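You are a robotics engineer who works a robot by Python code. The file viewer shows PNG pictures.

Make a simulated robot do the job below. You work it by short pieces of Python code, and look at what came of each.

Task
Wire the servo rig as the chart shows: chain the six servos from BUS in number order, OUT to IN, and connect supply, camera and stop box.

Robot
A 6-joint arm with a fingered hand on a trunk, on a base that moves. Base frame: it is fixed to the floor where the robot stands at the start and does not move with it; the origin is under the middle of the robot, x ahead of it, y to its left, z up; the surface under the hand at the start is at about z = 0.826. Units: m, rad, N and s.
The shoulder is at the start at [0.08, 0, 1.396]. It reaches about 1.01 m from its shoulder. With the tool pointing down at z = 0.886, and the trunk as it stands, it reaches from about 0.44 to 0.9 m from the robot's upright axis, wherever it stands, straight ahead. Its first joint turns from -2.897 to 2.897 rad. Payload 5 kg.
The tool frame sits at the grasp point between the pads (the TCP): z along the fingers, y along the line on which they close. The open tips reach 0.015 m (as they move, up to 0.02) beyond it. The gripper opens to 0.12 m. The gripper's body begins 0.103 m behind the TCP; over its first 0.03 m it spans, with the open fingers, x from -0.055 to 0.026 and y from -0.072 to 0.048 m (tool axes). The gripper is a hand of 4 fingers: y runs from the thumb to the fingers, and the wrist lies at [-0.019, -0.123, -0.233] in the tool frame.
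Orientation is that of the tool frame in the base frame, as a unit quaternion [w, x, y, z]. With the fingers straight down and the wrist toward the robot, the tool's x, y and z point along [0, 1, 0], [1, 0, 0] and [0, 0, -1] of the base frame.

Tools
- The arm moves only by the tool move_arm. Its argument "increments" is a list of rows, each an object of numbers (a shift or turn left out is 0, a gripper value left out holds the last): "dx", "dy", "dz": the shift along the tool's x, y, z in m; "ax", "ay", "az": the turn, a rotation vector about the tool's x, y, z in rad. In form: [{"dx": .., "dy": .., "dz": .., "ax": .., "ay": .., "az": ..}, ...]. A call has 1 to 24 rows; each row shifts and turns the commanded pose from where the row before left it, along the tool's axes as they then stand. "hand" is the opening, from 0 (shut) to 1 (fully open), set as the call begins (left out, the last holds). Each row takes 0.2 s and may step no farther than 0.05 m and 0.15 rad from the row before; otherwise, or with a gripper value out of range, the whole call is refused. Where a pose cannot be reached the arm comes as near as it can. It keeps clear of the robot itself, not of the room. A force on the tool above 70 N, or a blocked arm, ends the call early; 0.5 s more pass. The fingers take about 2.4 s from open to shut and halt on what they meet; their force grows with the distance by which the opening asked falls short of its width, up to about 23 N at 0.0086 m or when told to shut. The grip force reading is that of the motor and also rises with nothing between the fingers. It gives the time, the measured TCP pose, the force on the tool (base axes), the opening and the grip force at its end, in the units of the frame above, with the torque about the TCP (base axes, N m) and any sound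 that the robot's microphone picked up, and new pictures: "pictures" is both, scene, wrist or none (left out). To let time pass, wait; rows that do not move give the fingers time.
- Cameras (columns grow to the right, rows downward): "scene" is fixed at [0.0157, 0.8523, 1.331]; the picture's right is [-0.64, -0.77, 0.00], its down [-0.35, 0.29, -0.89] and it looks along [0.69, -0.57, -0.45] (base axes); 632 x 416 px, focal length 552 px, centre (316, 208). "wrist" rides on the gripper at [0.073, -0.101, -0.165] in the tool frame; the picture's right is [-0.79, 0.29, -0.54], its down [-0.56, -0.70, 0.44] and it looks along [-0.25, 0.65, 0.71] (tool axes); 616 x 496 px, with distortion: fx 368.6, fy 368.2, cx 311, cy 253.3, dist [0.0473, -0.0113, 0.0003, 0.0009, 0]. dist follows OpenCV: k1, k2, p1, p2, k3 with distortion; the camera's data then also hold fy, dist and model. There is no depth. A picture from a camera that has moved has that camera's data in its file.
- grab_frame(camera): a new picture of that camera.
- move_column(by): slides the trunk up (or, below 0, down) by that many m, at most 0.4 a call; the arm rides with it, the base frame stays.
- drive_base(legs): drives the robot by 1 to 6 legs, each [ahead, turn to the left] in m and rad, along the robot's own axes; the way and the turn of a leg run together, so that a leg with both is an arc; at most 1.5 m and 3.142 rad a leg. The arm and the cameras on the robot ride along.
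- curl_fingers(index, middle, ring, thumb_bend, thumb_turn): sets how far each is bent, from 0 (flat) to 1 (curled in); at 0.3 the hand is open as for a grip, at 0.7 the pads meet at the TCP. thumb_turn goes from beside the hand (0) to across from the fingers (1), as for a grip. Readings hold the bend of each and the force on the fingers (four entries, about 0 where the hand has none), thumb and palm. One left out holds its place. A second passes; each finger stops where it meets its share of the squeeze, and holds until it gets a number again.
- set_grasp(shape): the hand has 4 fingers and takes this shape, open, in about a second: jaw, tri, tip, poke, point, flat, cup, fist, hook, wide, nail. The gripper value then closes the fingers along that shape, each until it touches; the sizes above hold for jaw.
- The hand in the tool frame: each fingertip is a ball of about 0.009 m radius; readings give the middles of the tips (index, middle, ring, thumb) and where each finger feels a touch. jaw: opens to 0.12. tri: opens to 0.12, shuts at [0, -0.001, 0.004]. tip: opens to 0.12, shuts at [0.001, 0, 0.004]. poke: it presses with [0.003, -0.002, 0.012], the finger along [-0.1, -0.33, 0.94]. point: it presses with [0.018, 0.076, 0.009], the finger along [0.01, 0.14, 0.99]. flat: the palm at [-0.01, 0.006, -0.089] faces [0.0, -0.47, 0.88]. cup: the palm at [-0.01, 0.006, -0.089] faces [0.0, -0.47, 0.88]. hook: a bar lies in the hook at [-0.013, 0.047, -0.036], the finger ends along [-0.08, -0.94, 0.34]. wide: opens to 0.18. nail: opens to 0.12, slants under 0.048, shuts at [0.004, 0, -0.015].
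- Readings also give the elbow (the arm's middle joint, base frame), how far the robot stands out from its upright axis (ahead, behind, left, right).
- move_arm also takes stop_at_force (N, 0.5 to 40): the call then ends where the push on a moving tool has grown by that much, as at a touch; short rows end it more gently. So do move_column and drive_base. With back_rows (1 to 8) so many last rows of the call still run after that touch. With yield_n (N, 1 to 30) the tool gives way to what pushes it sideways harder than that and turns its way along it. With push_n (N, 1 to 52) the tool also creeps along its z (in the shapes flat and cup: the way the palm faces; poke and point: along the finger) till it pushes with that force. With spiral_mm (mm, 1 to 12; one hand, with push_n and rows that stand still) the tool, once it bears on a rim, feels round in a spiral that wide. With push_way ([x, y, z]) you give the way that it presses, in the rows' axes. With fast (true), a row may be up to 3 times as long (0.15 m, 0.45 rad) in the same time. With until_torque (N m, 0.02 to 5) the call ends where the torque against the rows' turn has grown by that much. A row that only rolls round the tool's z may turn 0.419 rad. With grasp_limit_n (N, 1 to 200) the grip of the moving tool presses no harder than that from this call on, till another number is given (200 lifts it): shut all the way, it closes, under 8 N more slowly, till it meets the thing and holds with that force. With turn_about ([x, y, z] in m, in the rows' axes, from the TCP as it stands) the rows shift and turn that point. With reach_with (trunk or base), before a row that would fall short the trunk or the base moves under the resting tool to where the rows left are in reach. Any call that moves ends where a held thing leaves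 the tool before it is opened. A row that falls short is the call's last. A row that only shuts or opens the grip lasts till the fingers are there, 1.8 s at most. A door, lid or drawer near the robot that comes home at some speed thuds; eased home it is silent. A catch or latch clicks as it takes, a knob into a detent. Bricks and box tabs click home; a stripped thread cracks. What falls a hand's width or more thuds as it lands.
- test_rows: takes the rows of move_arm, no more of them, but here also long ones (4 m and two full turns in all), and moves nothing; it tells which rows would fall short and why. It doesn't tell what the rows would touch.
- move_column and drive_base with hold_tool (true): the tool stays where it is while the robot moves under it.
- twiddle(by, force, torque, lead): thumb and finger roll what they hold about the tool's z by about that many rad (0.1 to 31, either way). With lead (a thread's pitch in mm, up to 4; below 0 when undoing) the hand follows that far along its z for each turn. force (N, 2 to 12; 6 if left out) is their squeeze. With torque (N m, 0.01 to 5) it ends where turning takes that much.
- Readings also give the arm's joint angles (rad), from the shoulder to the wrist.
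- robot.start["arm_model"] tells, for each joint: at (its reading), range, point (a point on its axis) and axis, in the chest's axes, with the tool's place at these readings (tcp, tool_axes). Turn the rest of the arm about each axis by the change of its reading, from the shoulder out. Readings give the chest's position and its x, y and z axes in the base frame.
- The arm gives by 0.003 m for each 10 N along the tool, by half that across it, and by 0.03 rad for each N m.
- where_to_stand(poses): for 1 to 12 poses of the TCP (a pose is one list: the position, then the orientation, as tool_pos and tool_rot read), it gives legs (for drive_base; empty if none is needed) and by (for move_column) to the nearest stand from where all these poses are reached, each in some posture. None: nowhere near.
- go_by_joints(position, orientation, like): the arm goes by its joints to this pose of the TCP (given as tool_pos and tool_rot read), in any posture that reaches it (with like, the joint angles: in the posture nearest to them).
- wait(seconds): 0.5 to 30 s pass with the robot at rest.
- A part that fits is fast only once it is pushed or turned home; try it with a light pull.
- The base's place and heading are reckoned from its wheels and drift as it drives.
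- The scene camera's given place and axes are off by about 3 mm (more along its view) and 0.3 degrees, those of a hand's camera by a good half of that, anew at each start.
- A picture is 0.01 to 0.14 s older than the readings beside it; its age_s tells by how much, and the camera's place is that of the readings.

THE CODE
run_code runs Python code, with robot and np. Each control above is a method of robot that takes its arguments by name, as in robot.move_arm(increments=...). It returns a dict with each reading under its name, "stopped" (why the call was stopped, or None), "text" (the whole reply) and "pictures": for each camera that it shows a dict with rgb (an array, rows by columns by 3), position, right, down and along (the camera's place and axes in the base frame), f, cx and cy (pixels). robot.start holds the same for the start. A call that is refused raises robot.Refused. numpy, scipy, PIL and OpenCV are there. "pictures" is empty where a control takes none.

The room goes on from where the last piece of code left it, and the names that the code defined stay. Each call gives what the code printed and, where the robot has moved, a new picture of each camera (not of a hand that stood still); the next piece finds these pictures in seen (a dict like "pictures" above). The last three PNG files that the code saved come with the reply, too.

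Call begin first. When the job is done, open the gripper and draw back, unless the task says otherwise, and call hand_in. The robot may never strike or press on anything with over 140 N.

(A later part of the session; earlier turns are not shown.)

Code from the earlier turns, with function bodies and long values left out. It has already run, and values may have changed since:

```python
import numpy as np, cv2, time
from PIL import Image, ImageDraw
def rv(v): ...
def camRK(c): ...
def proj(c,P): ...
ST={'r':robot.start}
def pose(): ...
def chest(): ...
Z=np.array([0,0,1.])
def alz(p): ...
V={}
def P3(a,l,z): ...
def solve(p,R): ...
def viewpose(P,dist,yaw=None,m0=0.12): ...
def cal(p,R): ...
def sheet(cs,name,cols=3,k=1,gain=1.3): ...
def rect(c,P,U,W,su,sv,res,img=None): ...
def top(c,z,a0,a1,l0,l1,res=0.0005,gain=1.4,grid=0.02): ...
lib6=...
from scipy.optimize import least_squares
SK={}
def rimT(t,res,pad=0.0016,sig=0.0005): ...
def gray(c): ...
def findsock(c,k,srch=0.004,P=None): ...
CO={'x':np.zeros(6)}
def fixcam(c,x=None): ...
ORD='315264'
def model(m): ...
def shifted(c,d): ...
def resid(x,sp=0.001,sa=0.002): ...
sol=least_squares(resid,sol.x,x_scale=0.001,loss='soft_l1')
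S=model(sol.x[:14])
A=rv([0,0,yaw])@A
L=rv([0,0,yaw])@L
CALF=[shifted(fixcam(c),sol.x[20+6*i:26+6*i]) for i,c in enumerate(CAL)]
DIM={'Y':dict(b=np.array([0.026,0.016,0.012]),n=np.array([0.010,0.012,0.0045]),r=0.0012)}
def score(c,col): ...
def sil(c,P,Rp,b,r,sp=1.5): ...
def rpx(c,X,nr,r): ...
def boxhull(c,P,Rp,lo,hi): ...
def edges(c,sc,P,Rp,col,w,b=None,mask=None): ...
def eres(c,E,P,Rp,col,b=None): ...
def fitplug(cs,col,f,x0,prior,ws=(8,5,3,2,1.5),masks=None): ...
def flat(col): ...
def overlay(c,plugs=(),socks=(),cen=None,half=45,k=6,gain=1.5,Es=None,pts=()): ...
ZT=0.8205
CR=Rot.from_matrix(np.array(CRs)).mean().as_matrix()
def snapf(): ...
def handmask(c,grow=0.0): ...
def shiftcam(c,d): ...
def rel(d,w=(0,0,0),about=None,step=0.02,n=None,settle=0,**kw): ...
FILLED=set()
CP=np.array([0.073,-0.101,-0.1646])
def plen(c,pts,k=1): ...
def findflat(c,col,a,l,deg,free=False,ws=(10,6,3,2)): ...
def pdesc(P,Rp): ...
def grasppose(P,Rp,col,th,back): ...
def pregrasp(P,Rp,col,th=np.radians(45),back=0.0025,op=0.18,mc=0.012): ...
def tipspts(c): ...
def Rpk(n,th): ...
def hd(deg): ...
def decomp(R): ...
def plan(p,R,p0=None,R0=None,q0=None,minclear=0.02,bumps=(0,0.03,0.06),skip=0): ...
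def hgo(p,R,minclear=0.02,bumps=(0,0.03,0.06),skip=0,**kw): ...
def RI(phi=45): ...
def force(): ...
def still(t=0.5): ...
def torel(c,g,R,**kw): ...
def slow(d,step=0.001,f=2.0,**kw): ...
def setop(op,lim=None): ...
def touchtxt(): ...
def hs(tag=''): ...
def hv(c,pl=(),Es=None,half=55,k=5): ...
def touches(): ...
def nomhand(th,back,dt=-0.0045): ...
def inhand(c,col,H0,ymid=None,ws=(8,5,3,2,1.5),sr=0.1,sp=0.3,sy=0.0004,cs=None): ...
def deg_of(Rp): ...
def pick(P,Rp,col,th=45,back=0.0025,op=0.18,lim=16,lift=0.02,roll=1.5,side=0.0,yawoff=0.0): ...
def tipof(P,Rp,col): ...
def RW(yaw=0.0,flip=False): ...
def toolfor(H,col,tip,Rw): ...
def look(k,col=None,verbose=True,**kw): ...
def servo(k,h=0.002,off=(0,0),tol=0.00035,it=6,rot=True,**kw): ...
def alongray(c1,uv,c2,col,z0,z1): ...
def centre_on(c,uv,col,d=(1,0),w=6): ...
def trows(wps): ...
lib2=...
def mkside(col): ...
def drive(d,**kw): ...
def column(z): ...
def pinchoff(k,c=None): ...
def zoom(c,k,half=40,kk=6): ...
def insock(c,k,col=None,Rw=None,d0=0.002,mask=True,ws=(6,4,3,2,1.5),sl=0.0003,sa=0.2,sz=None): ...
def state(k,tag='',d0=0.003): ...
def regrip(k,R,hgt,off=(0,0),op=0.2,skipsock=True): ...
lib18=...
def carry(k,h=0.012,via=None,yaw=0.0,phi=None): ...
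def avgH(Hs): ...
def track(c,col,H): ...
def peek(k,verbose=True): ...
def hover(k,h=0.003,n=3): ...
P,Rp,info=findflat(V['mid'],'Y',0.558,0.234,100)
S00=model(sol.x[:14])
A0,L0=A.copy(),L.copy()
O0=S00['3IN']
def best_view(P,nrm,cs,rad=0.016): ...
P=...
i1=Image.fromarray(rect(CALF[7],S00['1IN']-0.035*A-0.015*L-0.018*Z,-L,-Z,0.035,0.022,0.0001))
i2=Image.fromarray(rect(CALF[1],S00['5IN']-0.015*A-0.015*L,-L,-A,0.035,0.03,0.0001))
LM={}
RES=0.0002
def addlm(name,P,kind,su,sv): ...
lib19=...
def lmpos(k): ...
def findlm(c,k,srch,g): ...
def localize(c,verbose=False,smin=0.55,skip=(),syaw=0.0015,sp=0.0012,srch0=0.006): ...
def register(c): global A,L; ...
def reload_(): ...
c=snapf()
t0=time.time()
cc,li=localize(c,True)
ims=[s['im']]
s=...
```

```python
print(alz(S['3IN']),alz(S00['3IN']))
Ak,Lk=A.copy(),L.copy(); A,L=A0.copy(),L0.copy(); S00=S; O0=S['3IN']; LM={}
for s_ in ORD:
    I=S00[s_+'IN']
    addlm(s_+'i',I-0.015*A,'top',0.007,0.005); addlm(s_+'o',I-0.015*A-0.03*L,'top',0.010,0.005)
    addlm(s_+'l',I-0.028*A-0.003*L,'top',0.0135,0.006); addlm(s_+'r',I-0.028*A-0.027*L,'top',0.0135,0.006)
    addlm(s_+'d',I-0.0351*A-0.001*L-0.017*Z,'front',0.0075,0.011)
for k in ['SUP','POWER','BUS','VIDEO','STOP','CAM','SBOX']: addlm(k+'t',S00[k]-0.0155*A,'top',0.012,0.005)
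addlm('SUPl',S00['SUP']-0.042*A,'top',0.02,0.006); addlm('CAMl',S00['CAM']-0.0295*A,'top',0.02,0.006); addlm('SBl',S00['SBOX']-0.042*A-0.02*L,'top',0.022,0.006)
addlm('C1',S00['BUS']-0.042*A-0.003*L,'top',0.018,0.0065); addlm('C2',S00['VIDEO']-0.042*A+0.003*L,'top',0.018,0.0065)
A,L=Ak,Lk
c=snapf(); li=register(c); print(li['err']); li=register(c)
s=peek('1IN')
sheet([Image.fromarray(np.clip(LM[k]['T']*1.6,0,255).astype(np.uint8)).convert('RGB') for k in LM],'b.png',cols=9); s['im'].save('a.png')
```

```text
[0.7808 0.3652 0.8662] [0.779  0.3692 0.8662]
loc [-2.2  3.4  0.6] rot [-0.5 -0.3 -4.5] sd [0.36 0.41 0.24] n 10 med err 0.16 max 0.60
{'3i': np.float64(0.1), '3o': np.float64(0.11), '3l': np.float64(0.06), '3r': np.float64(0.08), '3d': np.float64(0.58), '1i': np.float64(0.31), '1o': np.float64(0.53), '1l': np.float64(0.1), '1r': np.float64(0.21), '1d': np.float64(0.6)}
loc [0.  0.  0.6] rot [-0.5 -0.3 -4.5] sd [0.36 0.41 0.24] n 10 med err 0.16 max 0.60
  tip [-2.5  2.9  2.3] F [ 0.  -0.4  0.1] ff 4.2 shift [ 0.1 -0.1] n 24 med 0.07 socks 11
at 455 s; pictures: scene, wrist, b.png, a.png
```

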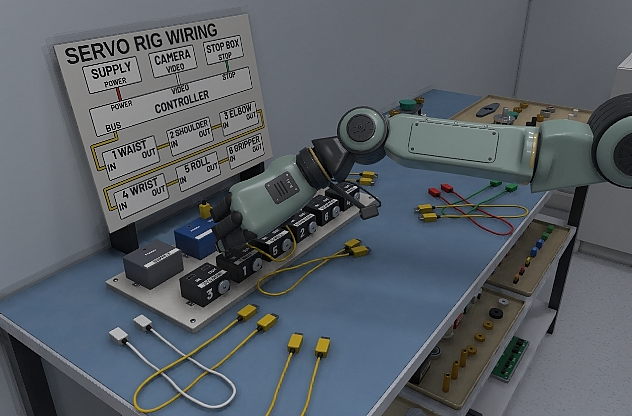

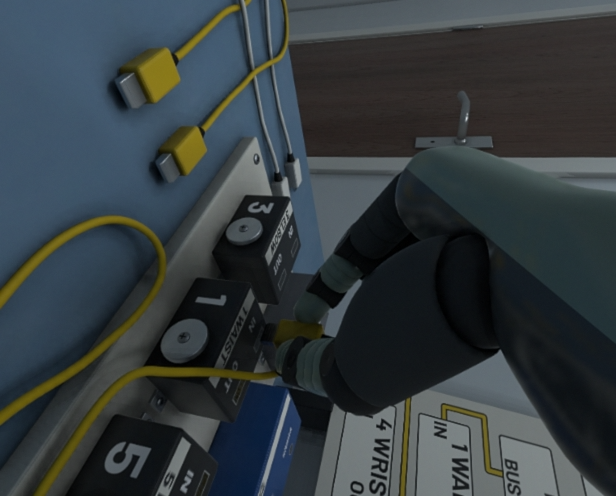

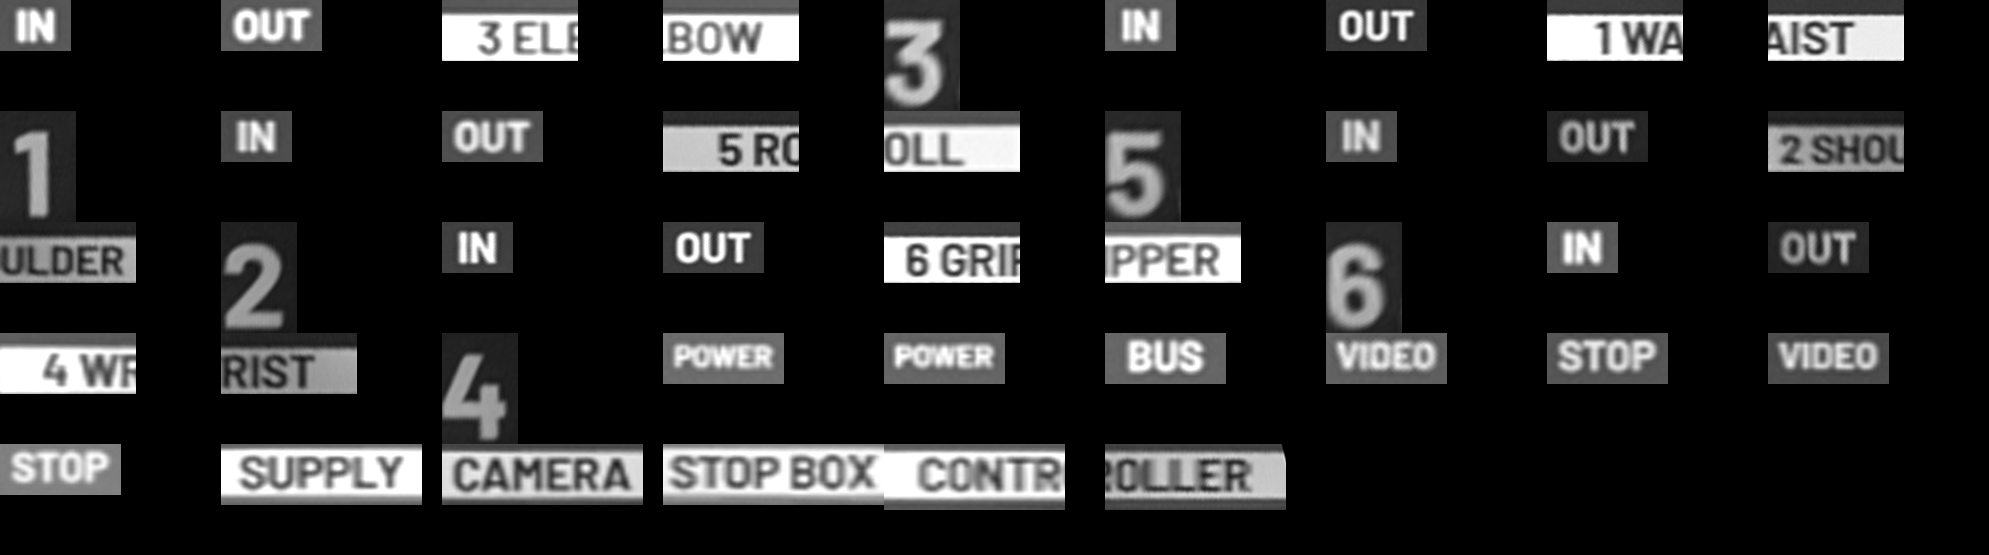

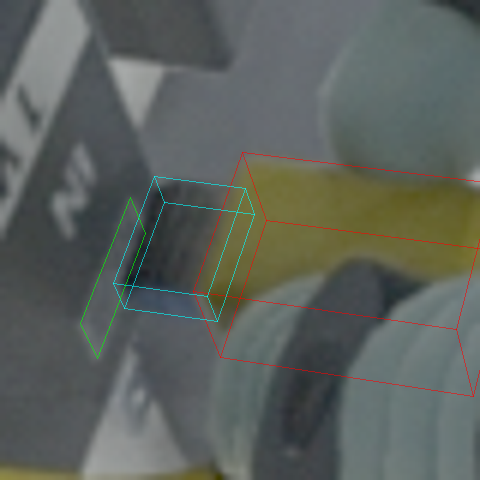

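```python
Ak,Lk=A.copy(),L.copy(); A,L=A0.copy(),L0.copy()
for s_ in ORD: addlm(s_+'d',S[s_+'IN']-0.0363*A+0.0*L-0.0185*Z,'front',0.0078,0.0112)
A,L=Ak,Lk
c=snapf(); li=register(c); print(li['err']); li=register(c)
lib20=r'''
def align(k,h=0.002,off=(0,0),tol=0.00045,it=7):
    s=peek(k)
    for i in range(it):
        d=np.array([off[0],off[1],h])-s['e']
        if np.hypot(d[0],d[1])<tol and abs(d[2])<0.0012: break
        if np.hypot(d[0],d[1])>0.008: raise RuntimeError('far off')
        if abs(d[2])<0.001: d[2]=0
        rel(P3(*(d*(1 if np.linalg.norm(d)>0.002 else 0.8))),settle=1,step=0.003); s=peek(k)
    return s
def enter(k,s,off=(0,0),fmax=3.5,dgoal=0.0035,n=16,dz=0.0008):
    """returns state; 'ok' if the nose is in"""
    ims=[s['im']]; st='out'
    for i in range(n):
        e=s['e']; F=s['F']
        if e[2]<-dgoal or (F[2]>fmax and e[2]<-0.002): st='in'; break
        if F[2]>1.3 and e[2]>-0.0007: st='rim'; break
        if F[2]>fmax: st='stuck'; break
        g=0.7 if e[2]>-0.001 and F[2]<0.9 else 0.35
        d=(np.array(off)-e[:2])*g; down=-dz
        if e[2]>0.0002 and e[2]<0.0016 and np.hypot(*(np.array(off)-e[:2]))>0.0008: down=0
        rel(P3(d[0],d[1],down),n=2,settle=1); s=peek(k); ims.append(s['im'])
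    s['st']=st; s['ims']=ims; print('enter:',st); return s
'''
exec(lib20); open('lib20.py','w').write(lib20)
s=align('1IN'); s=enter('1IN',s); sheet(s['ims'][-3:],'a.png')
```

```text
loc [0.9 0.7 0.2] rot [ 0.7  0.1 -0.6] sd [0.15 0.13 0.11] n 12 med err 0.13 max 0.34
{'3OUT': np.float64(0.09), '3i': np.float64(0.14), '3o': np.float64(0.1), '3l': np.float64(0.24), '3r': np.float64(0.07), '3d': np.float64(0.0), '1i': np.float64(0.34), '1o': np.float64(0.12), '1l': np.float64(0.09), '1r': np.float64(0.13), '1d': np.float64(0.14), '5d': np.float64(0.13)}
loc [-0.  -0.   0.2] rot [0.7 0.1 0. ] sd [0.15 0.13 0.11] n 12 med err 0.12 max 0.34
  tip [-2.   3.2  2.1] F [-0.3 -0.2 -0. ] ff 4.2 shift [ 0.  -0.1] n 25 med 0.08 socks 12
  tip [0.2 0.3 2.7] F [0.  0.  0.5] ff 4.1 shift [ 0.  -0.1] n 24 med 0.11 socks 14
  tip [-0.7 -0.2  1.6] F [-0.2  0.1  0.2] ff 4.1 shift [-0.  -0.1] n 24 med 0.08 socks 14
  tip [0.3 0.5 1.4] F [-0.3 -0.3 -0.2] ff 4.3 shift [-0.  -0.1] n 24 med 0.07 socks 12
  tip [-0.6 -0.2  0.3] F [ 0.1 -0.2 -0. ] ff 4.1 shift [ 0.  -0.1] n 24 med 0.08 socks 13
  tip [-0.1 -0.3 -0.4] F [-0.2  0.3 -0.1] ff 4.2 shift [ 0.4 -0.5] n 26 med 0.08 socks 12
  tip [ 0.5  0.3 -0.6] F [-0.  0. -0.] ff 4.1 shift [ 0.3 -0.4] n 27 med 0.16 socks 12
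  tip [-0.3  0.  -1.4] F [-0.3  0.1  1.6] ff 4.5 shift [ 0.2 -0.9] n 30 med 0.20 socks 13
  tip [-0.3  0.  -1.4] F [-0.4  0.1  1.4] ff 4.3 shift [ 0.2 -1. ] n 30 med 0.17 socks 13
  tip [-0.5  0.1 -1.7] F [-0.3  0.4  1.4] ff 4.4 shift [ 0.2 -1.2] n 31 med 0.20 socks 11
  tip [-0.   0.5 -2.3] F [-0.3  0.8  2.4] ff 8.1 shift [ 0.1 -1.7] n 27 med 0.40 socks 11
  tip [-0.   0.2 -2.4] F [-0.7  1.   3. ] ff 8.5 shift [-0.1 -1.6] n 25 med 0.31 socks 11
  tip [-0.   0.3 -2.3] F [-0.7  1.4  2.5] ff 8.5 shift [-0.1 -1.7] n 23 med 0.34 socks 12
  tip [-0.2  0.3 -2.6] F [-1.   1.8  4.2] ff 8.6 shift [-0.2 -2.1] n 28 med 0.33 socks 12
enter: in
at 471 s; pictures: scene, wrist, a.png
```

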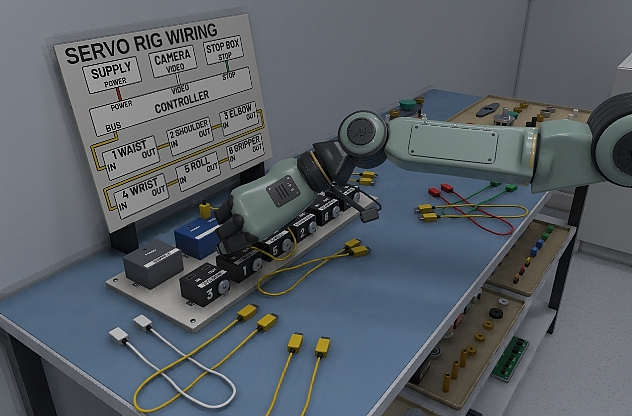

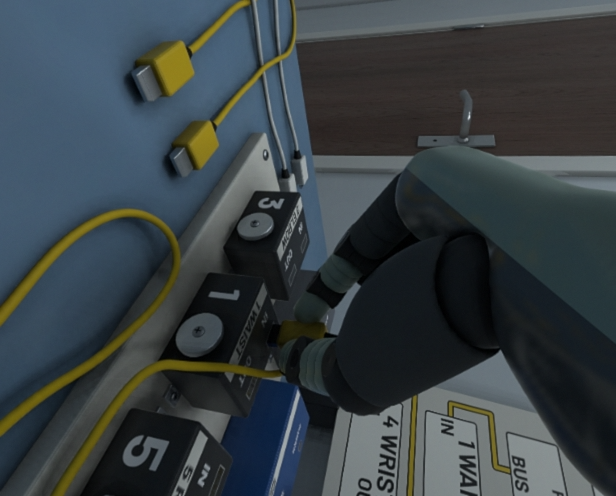

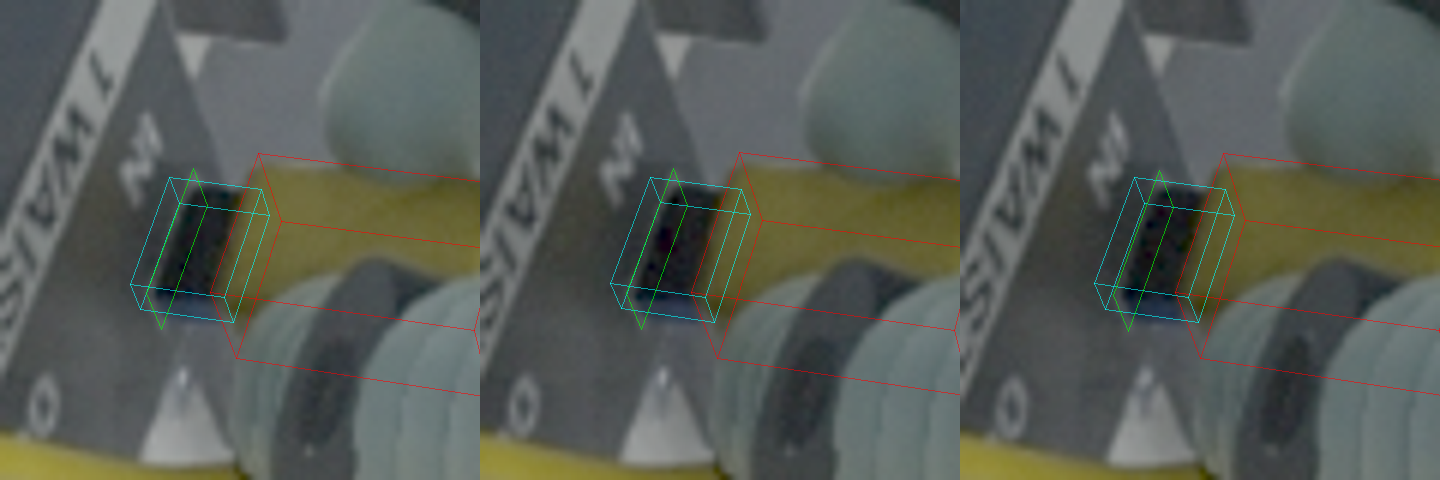

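```python
def state(k,tag='',d0=0.003):
    F=still(); pinch(1); e,c=pinchoff(k); P,Rp,info=insock(c,k,d0=d0); r=ST['r']
    m=c['tool'][0]+c['tool'][1]@np.mean(ST['tch'][-4:],axis=(0,1))
    print(tag,'pinch',e.round(1),'on plug',(Rp.T@(m-P)*1000).round(1),'F',alz(F).round(1),'ff',r['finger forces'][0],info['txt']); return dict(c=c,F=F,x=info['x'],im=overlay(c,[(P,Rp,ST['col'])],[k],cen=(285,335),half=40,k=6,gain=2.2),e=e)
s=state('1IN'); ims=[s['im']]
for i in range(3):
    F=s['F']; rel(np.r_[F[:2],0]*0.0004-0.0006*Z,n=2,settle=1); s=state('1IN',d0=s['x'][0]); ims.append(s['im'])
    if s['x'][0]>0.0035 or s['F'][2]>5: break
sheet(ims[-3:],'a.png')
```

```text
pinch [-6.9  0.1 20.7] on plug [-1.4  0.3  6.2] F [-1.2  1.5  4.1] ff 8.5 depth 2.4 off [ 0.  -0.1] top leans (A,L) -1.9 2.2 yaw 4.3 sd [1.6 2.8 3.6] n=29 med 0.08
 pinch [-7.1  0.4 20.4] on plug [-1.3  0.6  6.2] F [-1.3  0.9  5.2] ff 8.3 depth 2.5 off [ 0.1 -0.2] top leans (A,L) -2.4 2.7 yaw 1.8 sd [1.7 2.8 4. ] n=28 med 0.13
at 474 s; pictures: scene, wrist, a.png
```

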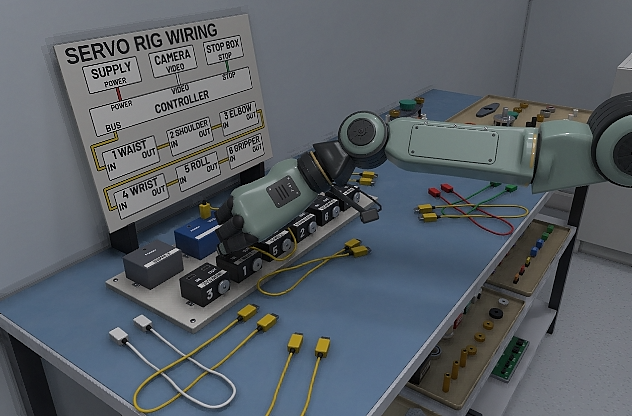

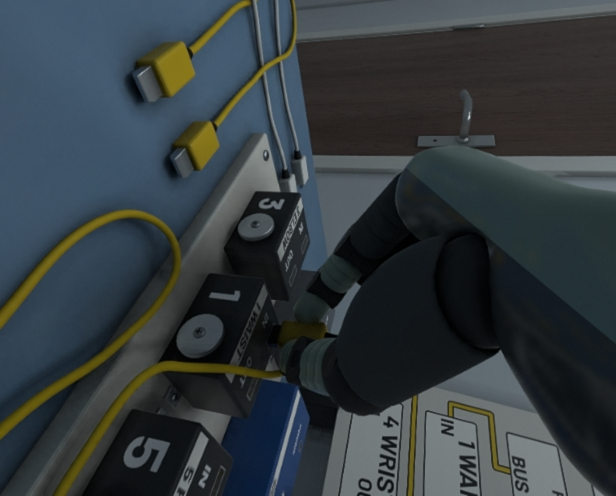

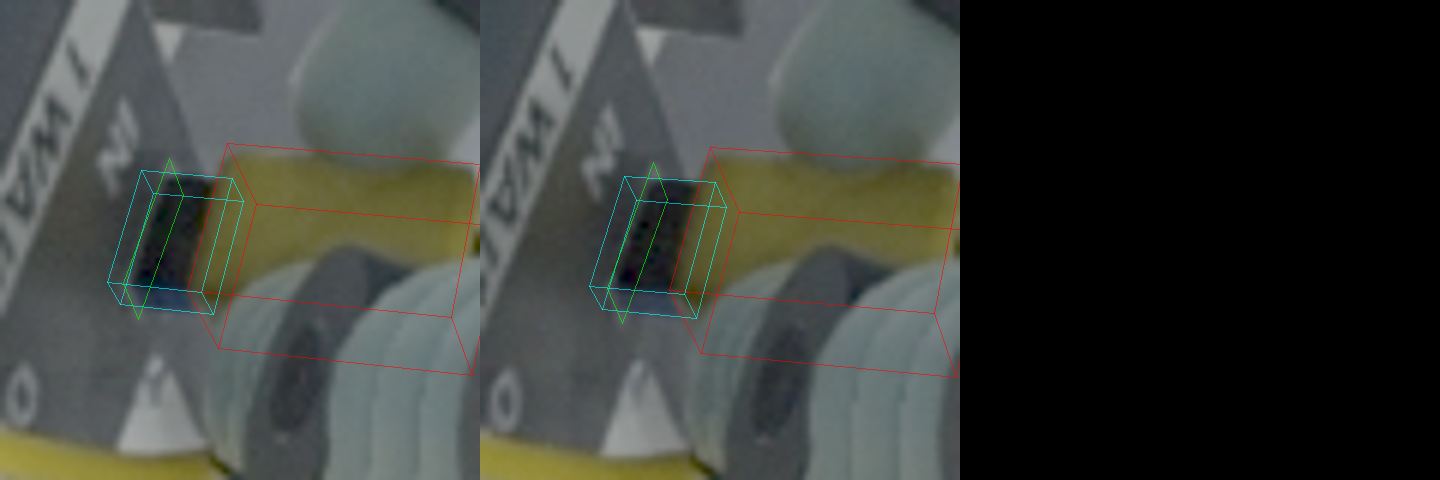

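```python
ims=[]
for dl,da,dz in [(0.0012,0,0),(-0.002,0,-0.0004),(0.001,0.001,-0.0006),(0,0,-0.0008),(0,0,-0.0008)]:
    rel(P3(da,dl,dz),n=2,settle=1); s=state('1IN',d0=s['x'][0]); ims.append(s['im'])
    if s['x'][0]>0.0038 or s['F'][2]>6.8: break
sheet(ims[-3:],'a.png')
```

```text
pinch [-6.8  0.9 20.6] on plug [-1.4  0.6  6.2] F [-1.   0.4  4.7] ff 7.8 depth 2.5 off [ 0.1 -0.2] top leans (A,L) -1.3 4.0 yaw 1.2 sd [1.8 2.8 4.4] n=28 med 0.09
 pinch [-6.8  0.3 20.3] on plug [-1.3  0.9  6.1] F [-0.9  1.1  5.8] ff 8.7 depth 2.6 off [ 0.  -0.1] top leans (A,L) -0.9 2.9 yaw -1.0 sd [1.8 2.8 4.5] n=27 med 0.14
 pinch [-6.2  0.5 20.4] on plug [-1.2  0.2  5.6] F [-1.8  1.4  6.2] ff 8.5 depth 2.4 off [ 0.1 -0.2] top leans (A,L) -0.8 2.9 yaw 2.0 sd [1.4 2.4 3.6] n=28 med 0.08
 pinch [-5.5  1.  19.5] on plug [-0.9 -0.4  4.8] F [-1.8  1.5  6.3] ff 8.6 depth 3.0 off [-0. -0.] top leans (A,L) -1.0 3.1 yaw 1.4 sd [1.4 2.3 3.9] n=29 med 0.08
 pinch [-6.1  1.4 18.8] on plug [-0.8 -0.2  5. ] F [-1.9  1.1  6.6] ff 8.4 depth 3.4 off [ 0.  -0.1] top leans (A,L) -2.3 4.5 yaw -1.9 sd [1.3 2.  3.7] n=28 med 0.11
at 481 s; pictures: scene, wrist, a.png
```

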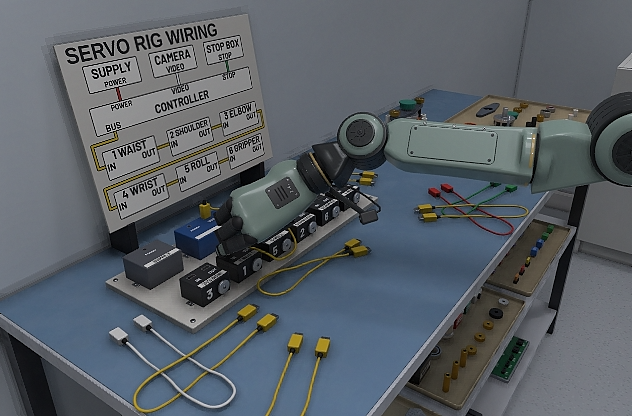

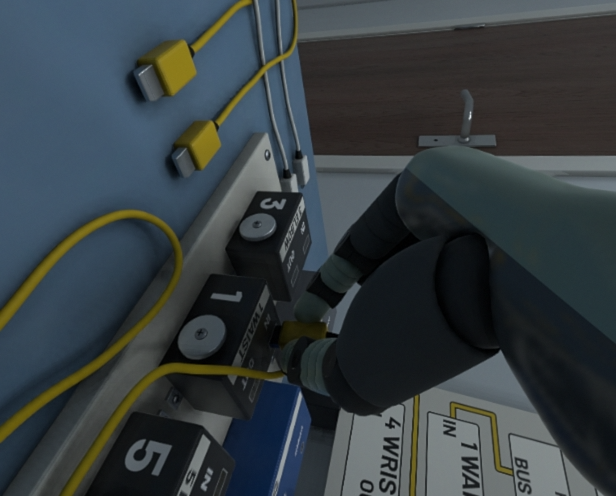

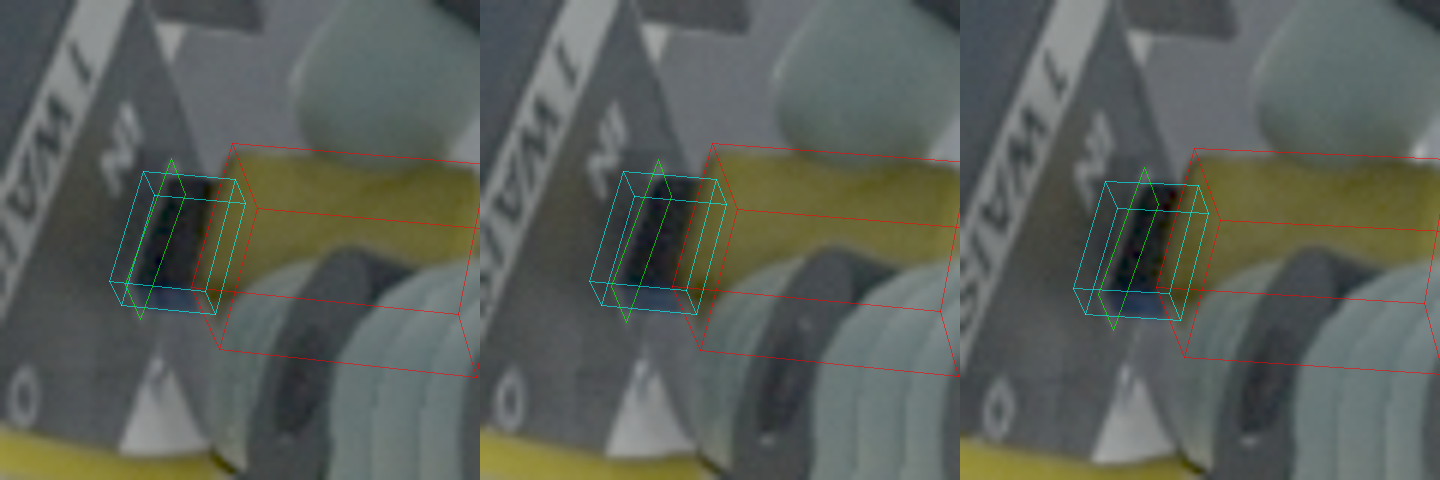

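```python
lib20+=r'''
def unload(f=0.8,n=8):
    for i in range(n):
        F=still()
        if abs(F[2])<f and np.linalg.norm(F[:2])<1.2: break
        rel(np.clip(F*0.00045,-0.003,0.003),n=2)
def regrip(k,R,hgt,off=(0,0),mid=None):
    B=SK[k][1]+P3(off[0],off[1],hgt); g=B-R@(BALL if mid is None else mid)
    c,li=localize(snapf(),skip=(k,))
    for i in range(4):
        d=g-c['tool'][0]
        if i and np.linalg.norm(d)<0.0008: break
        r=torel(c,g,R,settle=2,step=0.008,stop_at_force=4); c,li=localize(snapf(),skip=(k,))
        if r['stopped']: raise RuntimeError('met something in regrip')
    print('regrip off',(alz(g-c['tool'][0])*1000).round(1),li['n']); return c
def heard(r): return [l for l in r['text'].split('\n') if 'heard' in l]
def home(k,d0=0.004,lim=12,fmax=12,dz=0.0015,n=14):
    setop(0,lim); still(1.5); pinch(4,True); s=state(k,d0=d0); ims=[s['im']]; snap=False
    for i in range(n):
        F=s['F']; ST['heard']=[]
        rel(-dz*Z+np.r_[F[:2],0]*0.00015,n=3,settle=1); s=state(k,d0=s['x'][0]); ims.append(s['im'])
        if snap: break
        if any('snap' in h or 'click' in h for h in ST['heard']): snap=True
        if s['F'][2]>fmax or s['e'][2]<12: break
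    print('snap' if snap else 'NO snap'); return snap,ims
'''
lib2=lib2.replace("print('  >>',l)","print('  >>',l); ST.setdefault('heard',[]).append(l)")
lib18+=r'''
def pinchoff(k,c=None):
    if c is None: c,li=localize(snapf(),skip=(k,))
    m=np.mean(ST['tch'],axis=(0,1)); return alz(c['tool'][0]+c['tool'][1]@m-SK[k][1])*1000,c
def state(k,tag='',d0=0.003):
    F=still(); pinch(1); e,c=pinchoff(k); P,Rp,info=insock(c,k,d0=d0); r=ST['r']
    m=c['tool'][0]+c['tool'][1]@np.mean(ST['tch'][-4:],axis=(0,1)); x=info['x']
    print(tag,' pinch',e.round(1),'on plug',(Rp.T@(m-P)*1000).round(1),'F',alz(F).round(1),'ff',r['finger forces'][0],'depth %.1f lean %.0f %.0f yaw %.0f n=%d'%(x[0]*1000,np.degrees(x[4]),-np.degrees(x[3]),np.degrees(x[5]),info['n']))
    return dict(c=c,F=F,x=x,im=overlay(c,[(P,Rp,ST['col'])],[k],cen=(285,335),half=40,k=6,gain=2.2),e=e)
'''
reload_()
for i in range(3):
    rel(-0.0008*Z,n=2,settle=1); s=state('1IN',d0=s['x'][0])
    if s['x'][0]>0.0043 or s['F'][2]>7.5: break
unload(); s=state('1IN',d0=s['x'][0]); setop(0.19); still()
c,li=localize(snapf(),skip=('1IN',)); P,Rp,info=insock(c,'1IN',d0=0.004); print(info['txt'])
ims=[overlay(c,[(P,Rp,'Y')],['1IN'],cen=(285,335),half=40,k=6,gain=2.2)]
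sheet(ims,'a.png')
```

```text
Traceback (most recent call last):
  File "code70", line 41, in <module>
    rel(-0.0008*Z,n=2,settle=1); s=state('1IN',d0=s['x'][0])
                                                  ~^^^^^
TypeError: string indices must be integers, not 'str'
at 482 s; pictures: scene, wrist
```

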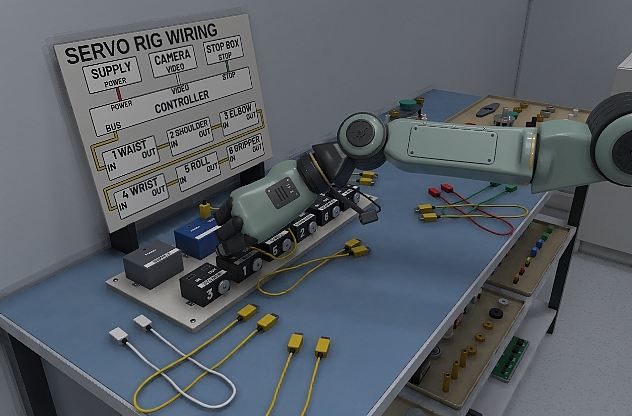

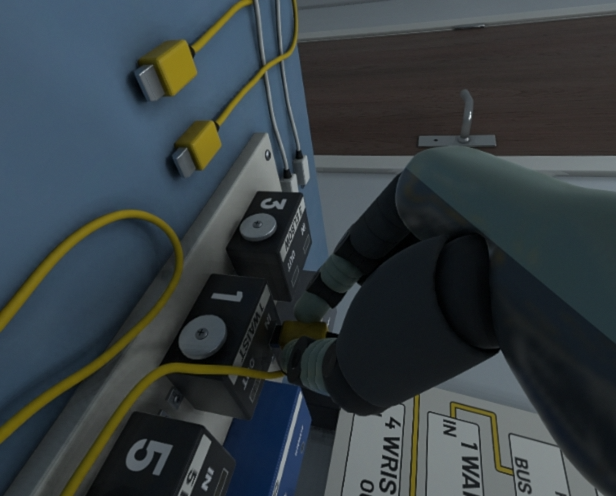

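```python
i0=lib6.index("SK={}"); i1=lib6.index("RIM=")
lib6=lib6[:i0]+lib6[i1:]
s=state('1IN',d0=0.0035)
for i in range(3):
    if s['x'][0]>0.0043 or s['F'][2]>7.5: break
    rel(-0.0008*Z,n=2,settle=1); s=state('1IN',d0=s['x'][0])
unload(); s=state('1IN',d0=s['x'][0]); setop(0.19); still()
c,li=localize(snapf(),skip=('1IN',)); P,Rp,info=insock(c,'1IN',d0=0.004); print(info['txt'])
ims=[overlay(c,[(P,Rp,'Y')],['1IN'],cen=(285,335),half=40,k=6,gain=2.2)]
sheet(ims,'a.png')
```

```text
pinch [-6.2  1.2 18.6] on plug [-0.5 -1.2  4.6] F [-1.4  1.   7.5] ff 8.4 depth 3.3 lean -3 3 yaw 6 n=25
  pinch [-5.8  1.4 17.8] on plug [-0.2 -1.4  4.3] F [-1.9  0.7  7.6] ff 8.5 depth 3.8 lean -4 3 yaw 3 n=27
  pinch [-6.3  1.4 19.4] on plug [-2.1 -1.5  4.9] F [ 0.5  0.  -1. ] ff 4.0 depth 4.2 lean -3 3 yaw 6 n=27
depth 4.0 off [ 0.1 -0.2] top leans (A,L) -1.1 -4.3 yaw 5.9 sd [1.1 2.2 2.4] n=44 med 0.09
at 493 s; pictures: scene, wrist, a.png
```

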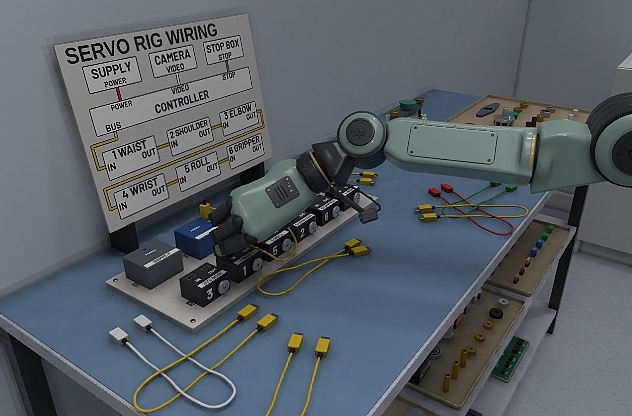

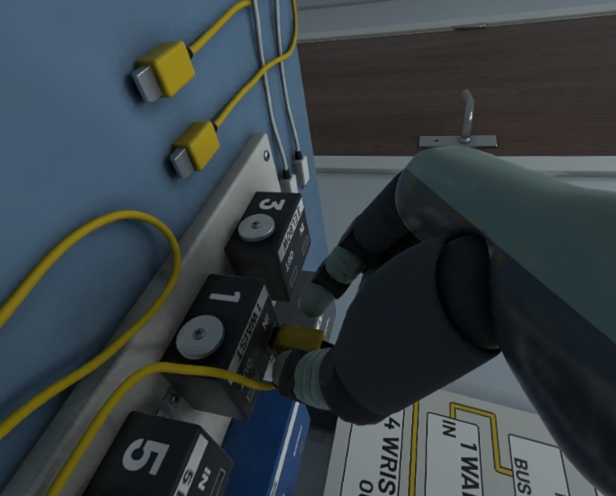

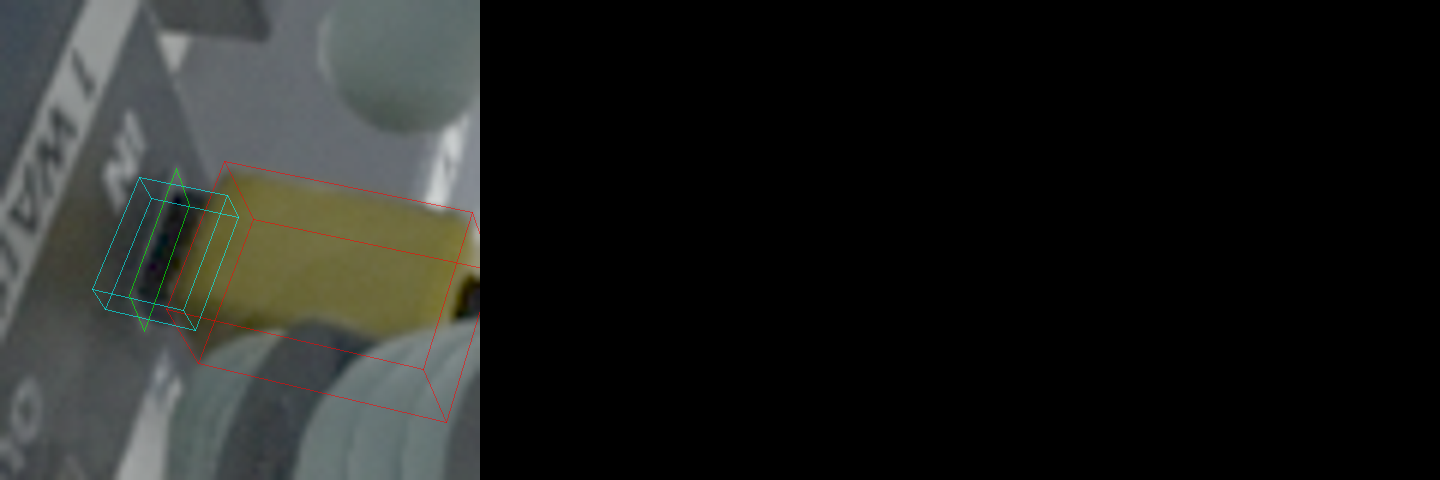

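```python
R=pose()[1]
regrip('1IN',R,0.0245,(-0.0005,-0.0005))
ok,ims=home('1IN',0.004); sheet(ims[:1]+ims[-2:],'a.png')
```

```text
regrip off [-0.4 -0.1  0.1] 14
  pinch [-0.1  1.8 24.6] on plug [-6.7 -0.3  0.7] F [0.  0.4 0.7] ff 13.8 depth 4.0 lean 2 3 yaw 3 n=35
  pinch [-0.3  1.8 24.3] on plug [-6.4 -0.4  0.7] F [0.3 0.1 2.2] ff 13.9 depth 4.0 lean 1 3 yaw 3 n=36
  pinch [-0.2  1.6 23.9] on plug [-6.1  0.   1.2] F [-0.3  1.1  4.3] ff 14.5 depth 4.2 lean 3 3 yaw 3 n=36
  pinch [ 0.1  1.5 23.8] on plug [-6.   0.2  1.5] F [-0.4  1.8  5.4] ff 14.7 depth 4.3 lean 4 4 yaw 4 n=36
  pinch [ 0.2  2.  23.3] on plug [-5.6 -0.1  0.7] F [-0.7  1.3  6.6] ff 14.7 depth 4.2 lean 3 4 yaw 4 n=34
  pinch [-0.6  2.6 22.3] on plug [-5.2  0.4  1.4] F [-0.5  1.9  8.2] ff 14.9 depth 4.7 lean 3 8 yaw 4 n=35
  pinch [-0.8  3.  21.6] on plug [-5.1  0.2  1.4] F [-0.6  2.   9.4] ff 14.5 depth 5.2 lean 3 8 yaw 6 n=35
  pinch [-0.7  3.3 21.1] on plug [-5.2  0.4  1.2] F [-0.7  1.8 10.2] ff 14.5 depth 5.4 lean 3 9 yaw 6 n=35
  pinch [-0.3  3.5 20.5] on plug [-4.8 -0.3  0.3] F [-0.8  0.7 10.9] ff 14.4 depth 5.4 lean 2 9 yaw 5 n=34
  pinch [-0.4  3.3 19.7] on plug [-4.  -0.5 -0.3] F [-1.3  0.9 13.1] ff 14.4 depth 5.2 lean 0 8 yaw 3 n=31
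NO snap
at 514 s; pictures: scene, wrist, a.png
```

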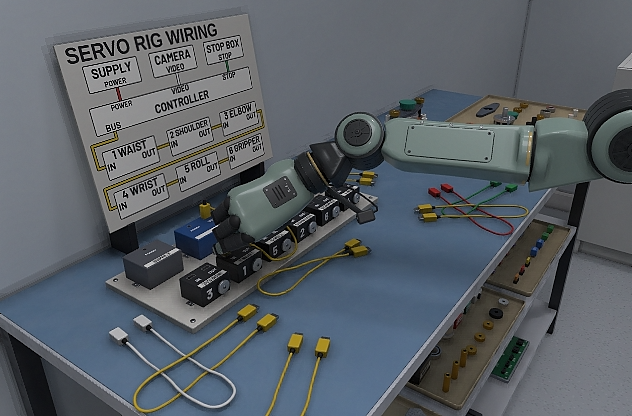

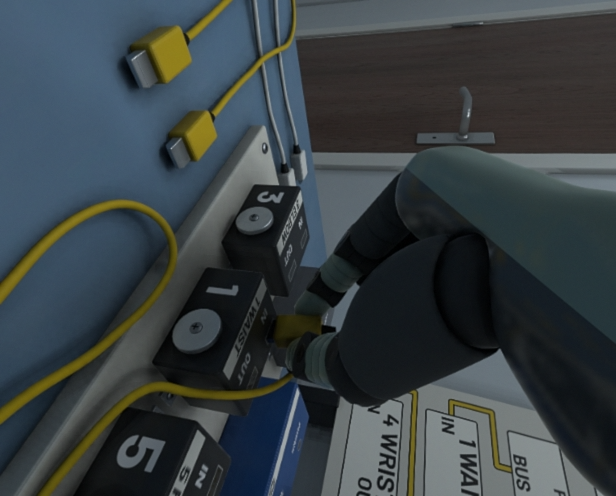

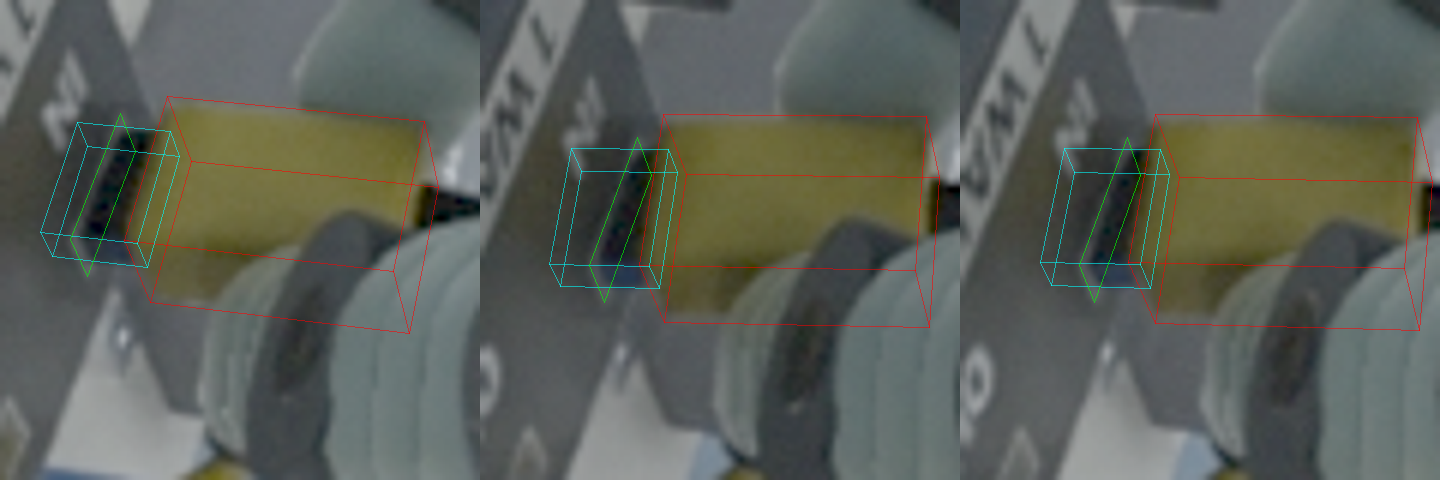

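```python
lib20+=r'''
def push(k,s,goal=0.02,fmax=12,dz=0.0013,n=14,ims=None,hmin=11.5):
    snap=False; ims=[] if ims is None else ims
    for i in range(n):
        x=s['x']; ST['heard']=[]; hh=s['e'][2]/1000
        lean=np.array([x[4],-x[3]]); lat=np.clip(-lean*hh*0.7,-0.0015,0.0015)
        down=-dz if (np.abs(lean).max()<np.radians(5) or s['F'][2]<4) and s['F'][2]<fmax else 0
        rel(P3(lat[0],lat[1],down),n=3,settle=1); s=state(k,d0=x[0]); ims.append(s['im'])
        if snap: break
        if any('snap' in h or 'click' in h for h in ST['heard']): snap=True
        if s['x'][0]>goal or s['e'][2]<hmin or s['F'][2]>fmax+4: break
    s['snap']=snap; s['ims']=ims; print('snap' if snap else 'no snap'); return s
'''
exec(lib20)
s=state('1IN',d0=0.0052); s=push('1IN',s); sheet(s['ims'][-3:],'a.png')
```

```text
pinch [-0.3  3.3 19.8] on plug [-4.4 -0.3  0.2] F [-1.   1.1 12.5] ff 14.4 depth 5.4 lean 2 9 yaw 4 n=32
  pinch [-1.1  2.6 19.6] on plug [-4.2 -0.2  0.3] F [ 0.1  2.7 12.1] ff 14.9 depth 5.6 lean 0 8 yaw 6 n=34
  pinch [-0.7  2.2 19.7] on plug [-4.5  0.2  0.3] F [-0.2  3.5 11.3] ff 15.2 depth 5.8 lean 1 8 yaw 5 n=33
  pinch [-1.   1.3 19. ] on plug [-4.5 -0.2 -0.3] F [-0.8  3.6 10.6] ff 15.6 depth 6.8 lean -2 5 yaw 5 n=31
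  >> heard: snap
  pinch [-0.3  0.1 17.6] on plug [-4.3  0.  -0.4] F [-0.3  3.4  9.9] ff 15.8 depth 8.5 lean -1 3 yaw 3 n=16
  pinch [-1.  -0.8 16.8] on plug [-3.4  0.8  1.2] F [ 1.   3.4 11.7] ff 16.3 depth 8.8 lean 2 3 yaw 3 n=13
snap
at 524 s; pictures: scene, wrist, a.png
```

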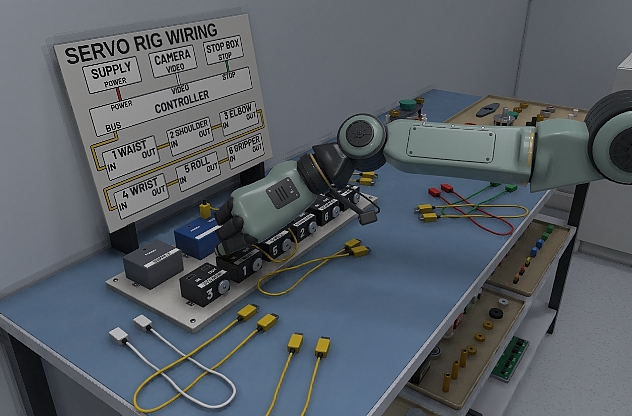

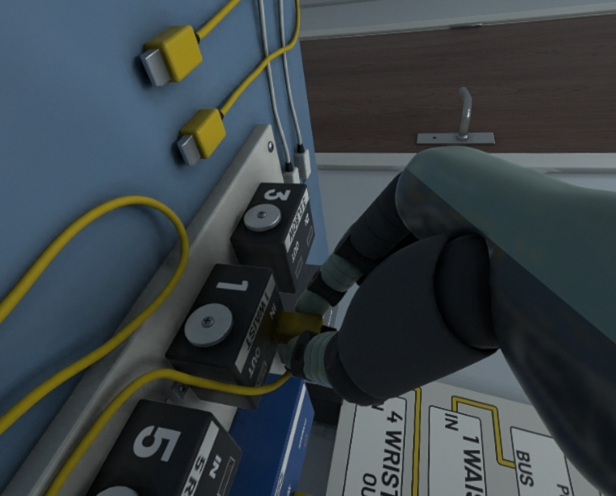

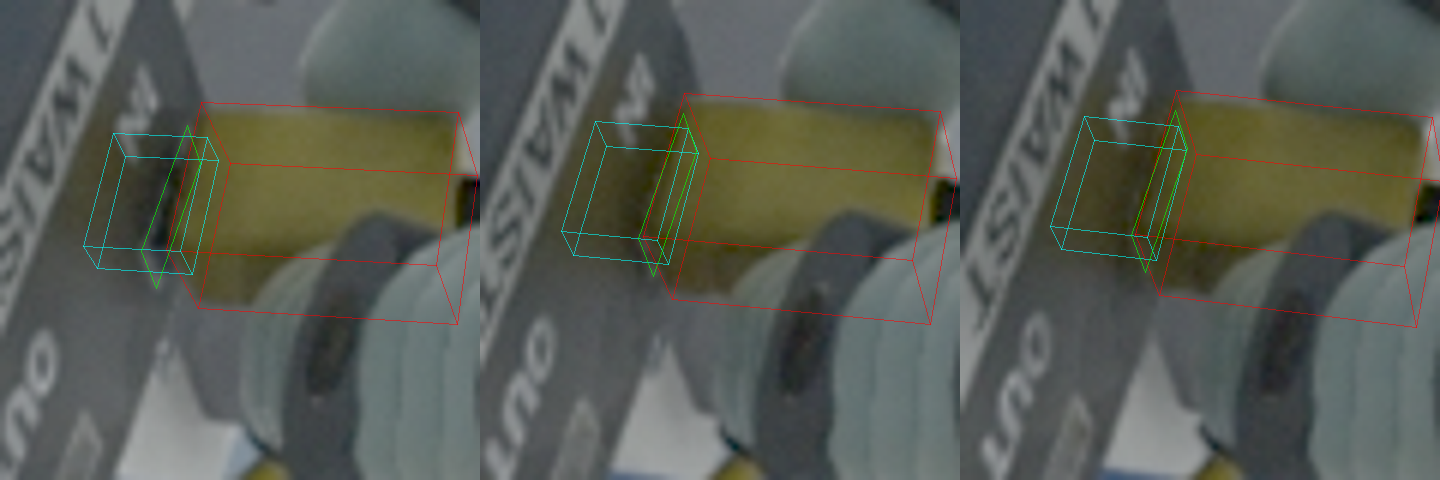

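```python
lib20+=r'''
def finish(k,pull=2.5,back=None,op=0.2):
    setop(0,9); unload(1.0)
    for i in range(7):
        rel(0.0012*Z,n=2); F=still()
        if F[2]<-pull: break
    s=state(k,'pull',d0=0.0088); unload(1.0); setop(op); still()
    c,li=localize(snapf(),skip=(k,)); P,Rp,info=insock(c,k,d0=0.0088,sa=0.05); print('released:',info['txt'])
    im=overlay(c,[(P,Rp,ST['col'])],[k],cen=(285,335),half=40,k=6,gain=2.2); FILLED.add(k)
    R=pose()[1]; rel(-R[:,2]*0.03+0.005*Z if back is None else back,step=0.008,stop_at_force=5); rel(0.03*Z); return im
def survey(a=0.66,l=0.12,d=0.36,zc=1.45):
    if decomp(pose()[1])[0]>140: hgo(P3(0.70,pose()[0]@L,0.99),Rpk(hd(120),-0.2))
    if abs(chest()[0][2]-zc)>0.04: column(zc)
    p,R=viewpose(P3(a,l,0.83),d); hgo(p,R); still(); c=snapf(); register(c); V['mid']=c; return c
'''
exec(lib20)
im=finish('1IN'); c=survey(0.66,0.10)
top(c,ZT+0.006,0.50,0.92,-0.05,0.45,res=0.0005).save('a.png'); im.save('b.png')
```

```text
>> heard: pop
pull  pinch [-0.8 -0.5 26.2] on plug [-4.8 -0.5  2.1] F [-0.1  0.4  0.6] ff 11.5 depth 1.3 lean 3 0 yaw 4 n=36
released: depth -4.6 off [ 0. -0.] top leans (A,L) 0.2 0.1 yaw 0.1 sd [2.9 2.9 2.9] n=1 med 0.01
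loc [ 0.2 -0.  -0.4] rot [-0.1  0.1  4.6] sd [0.14 0.15 0.22] n 49 med err 0.12 max 0.29
at 551 s; pictures: scene, wrist, a.png, b.png
```

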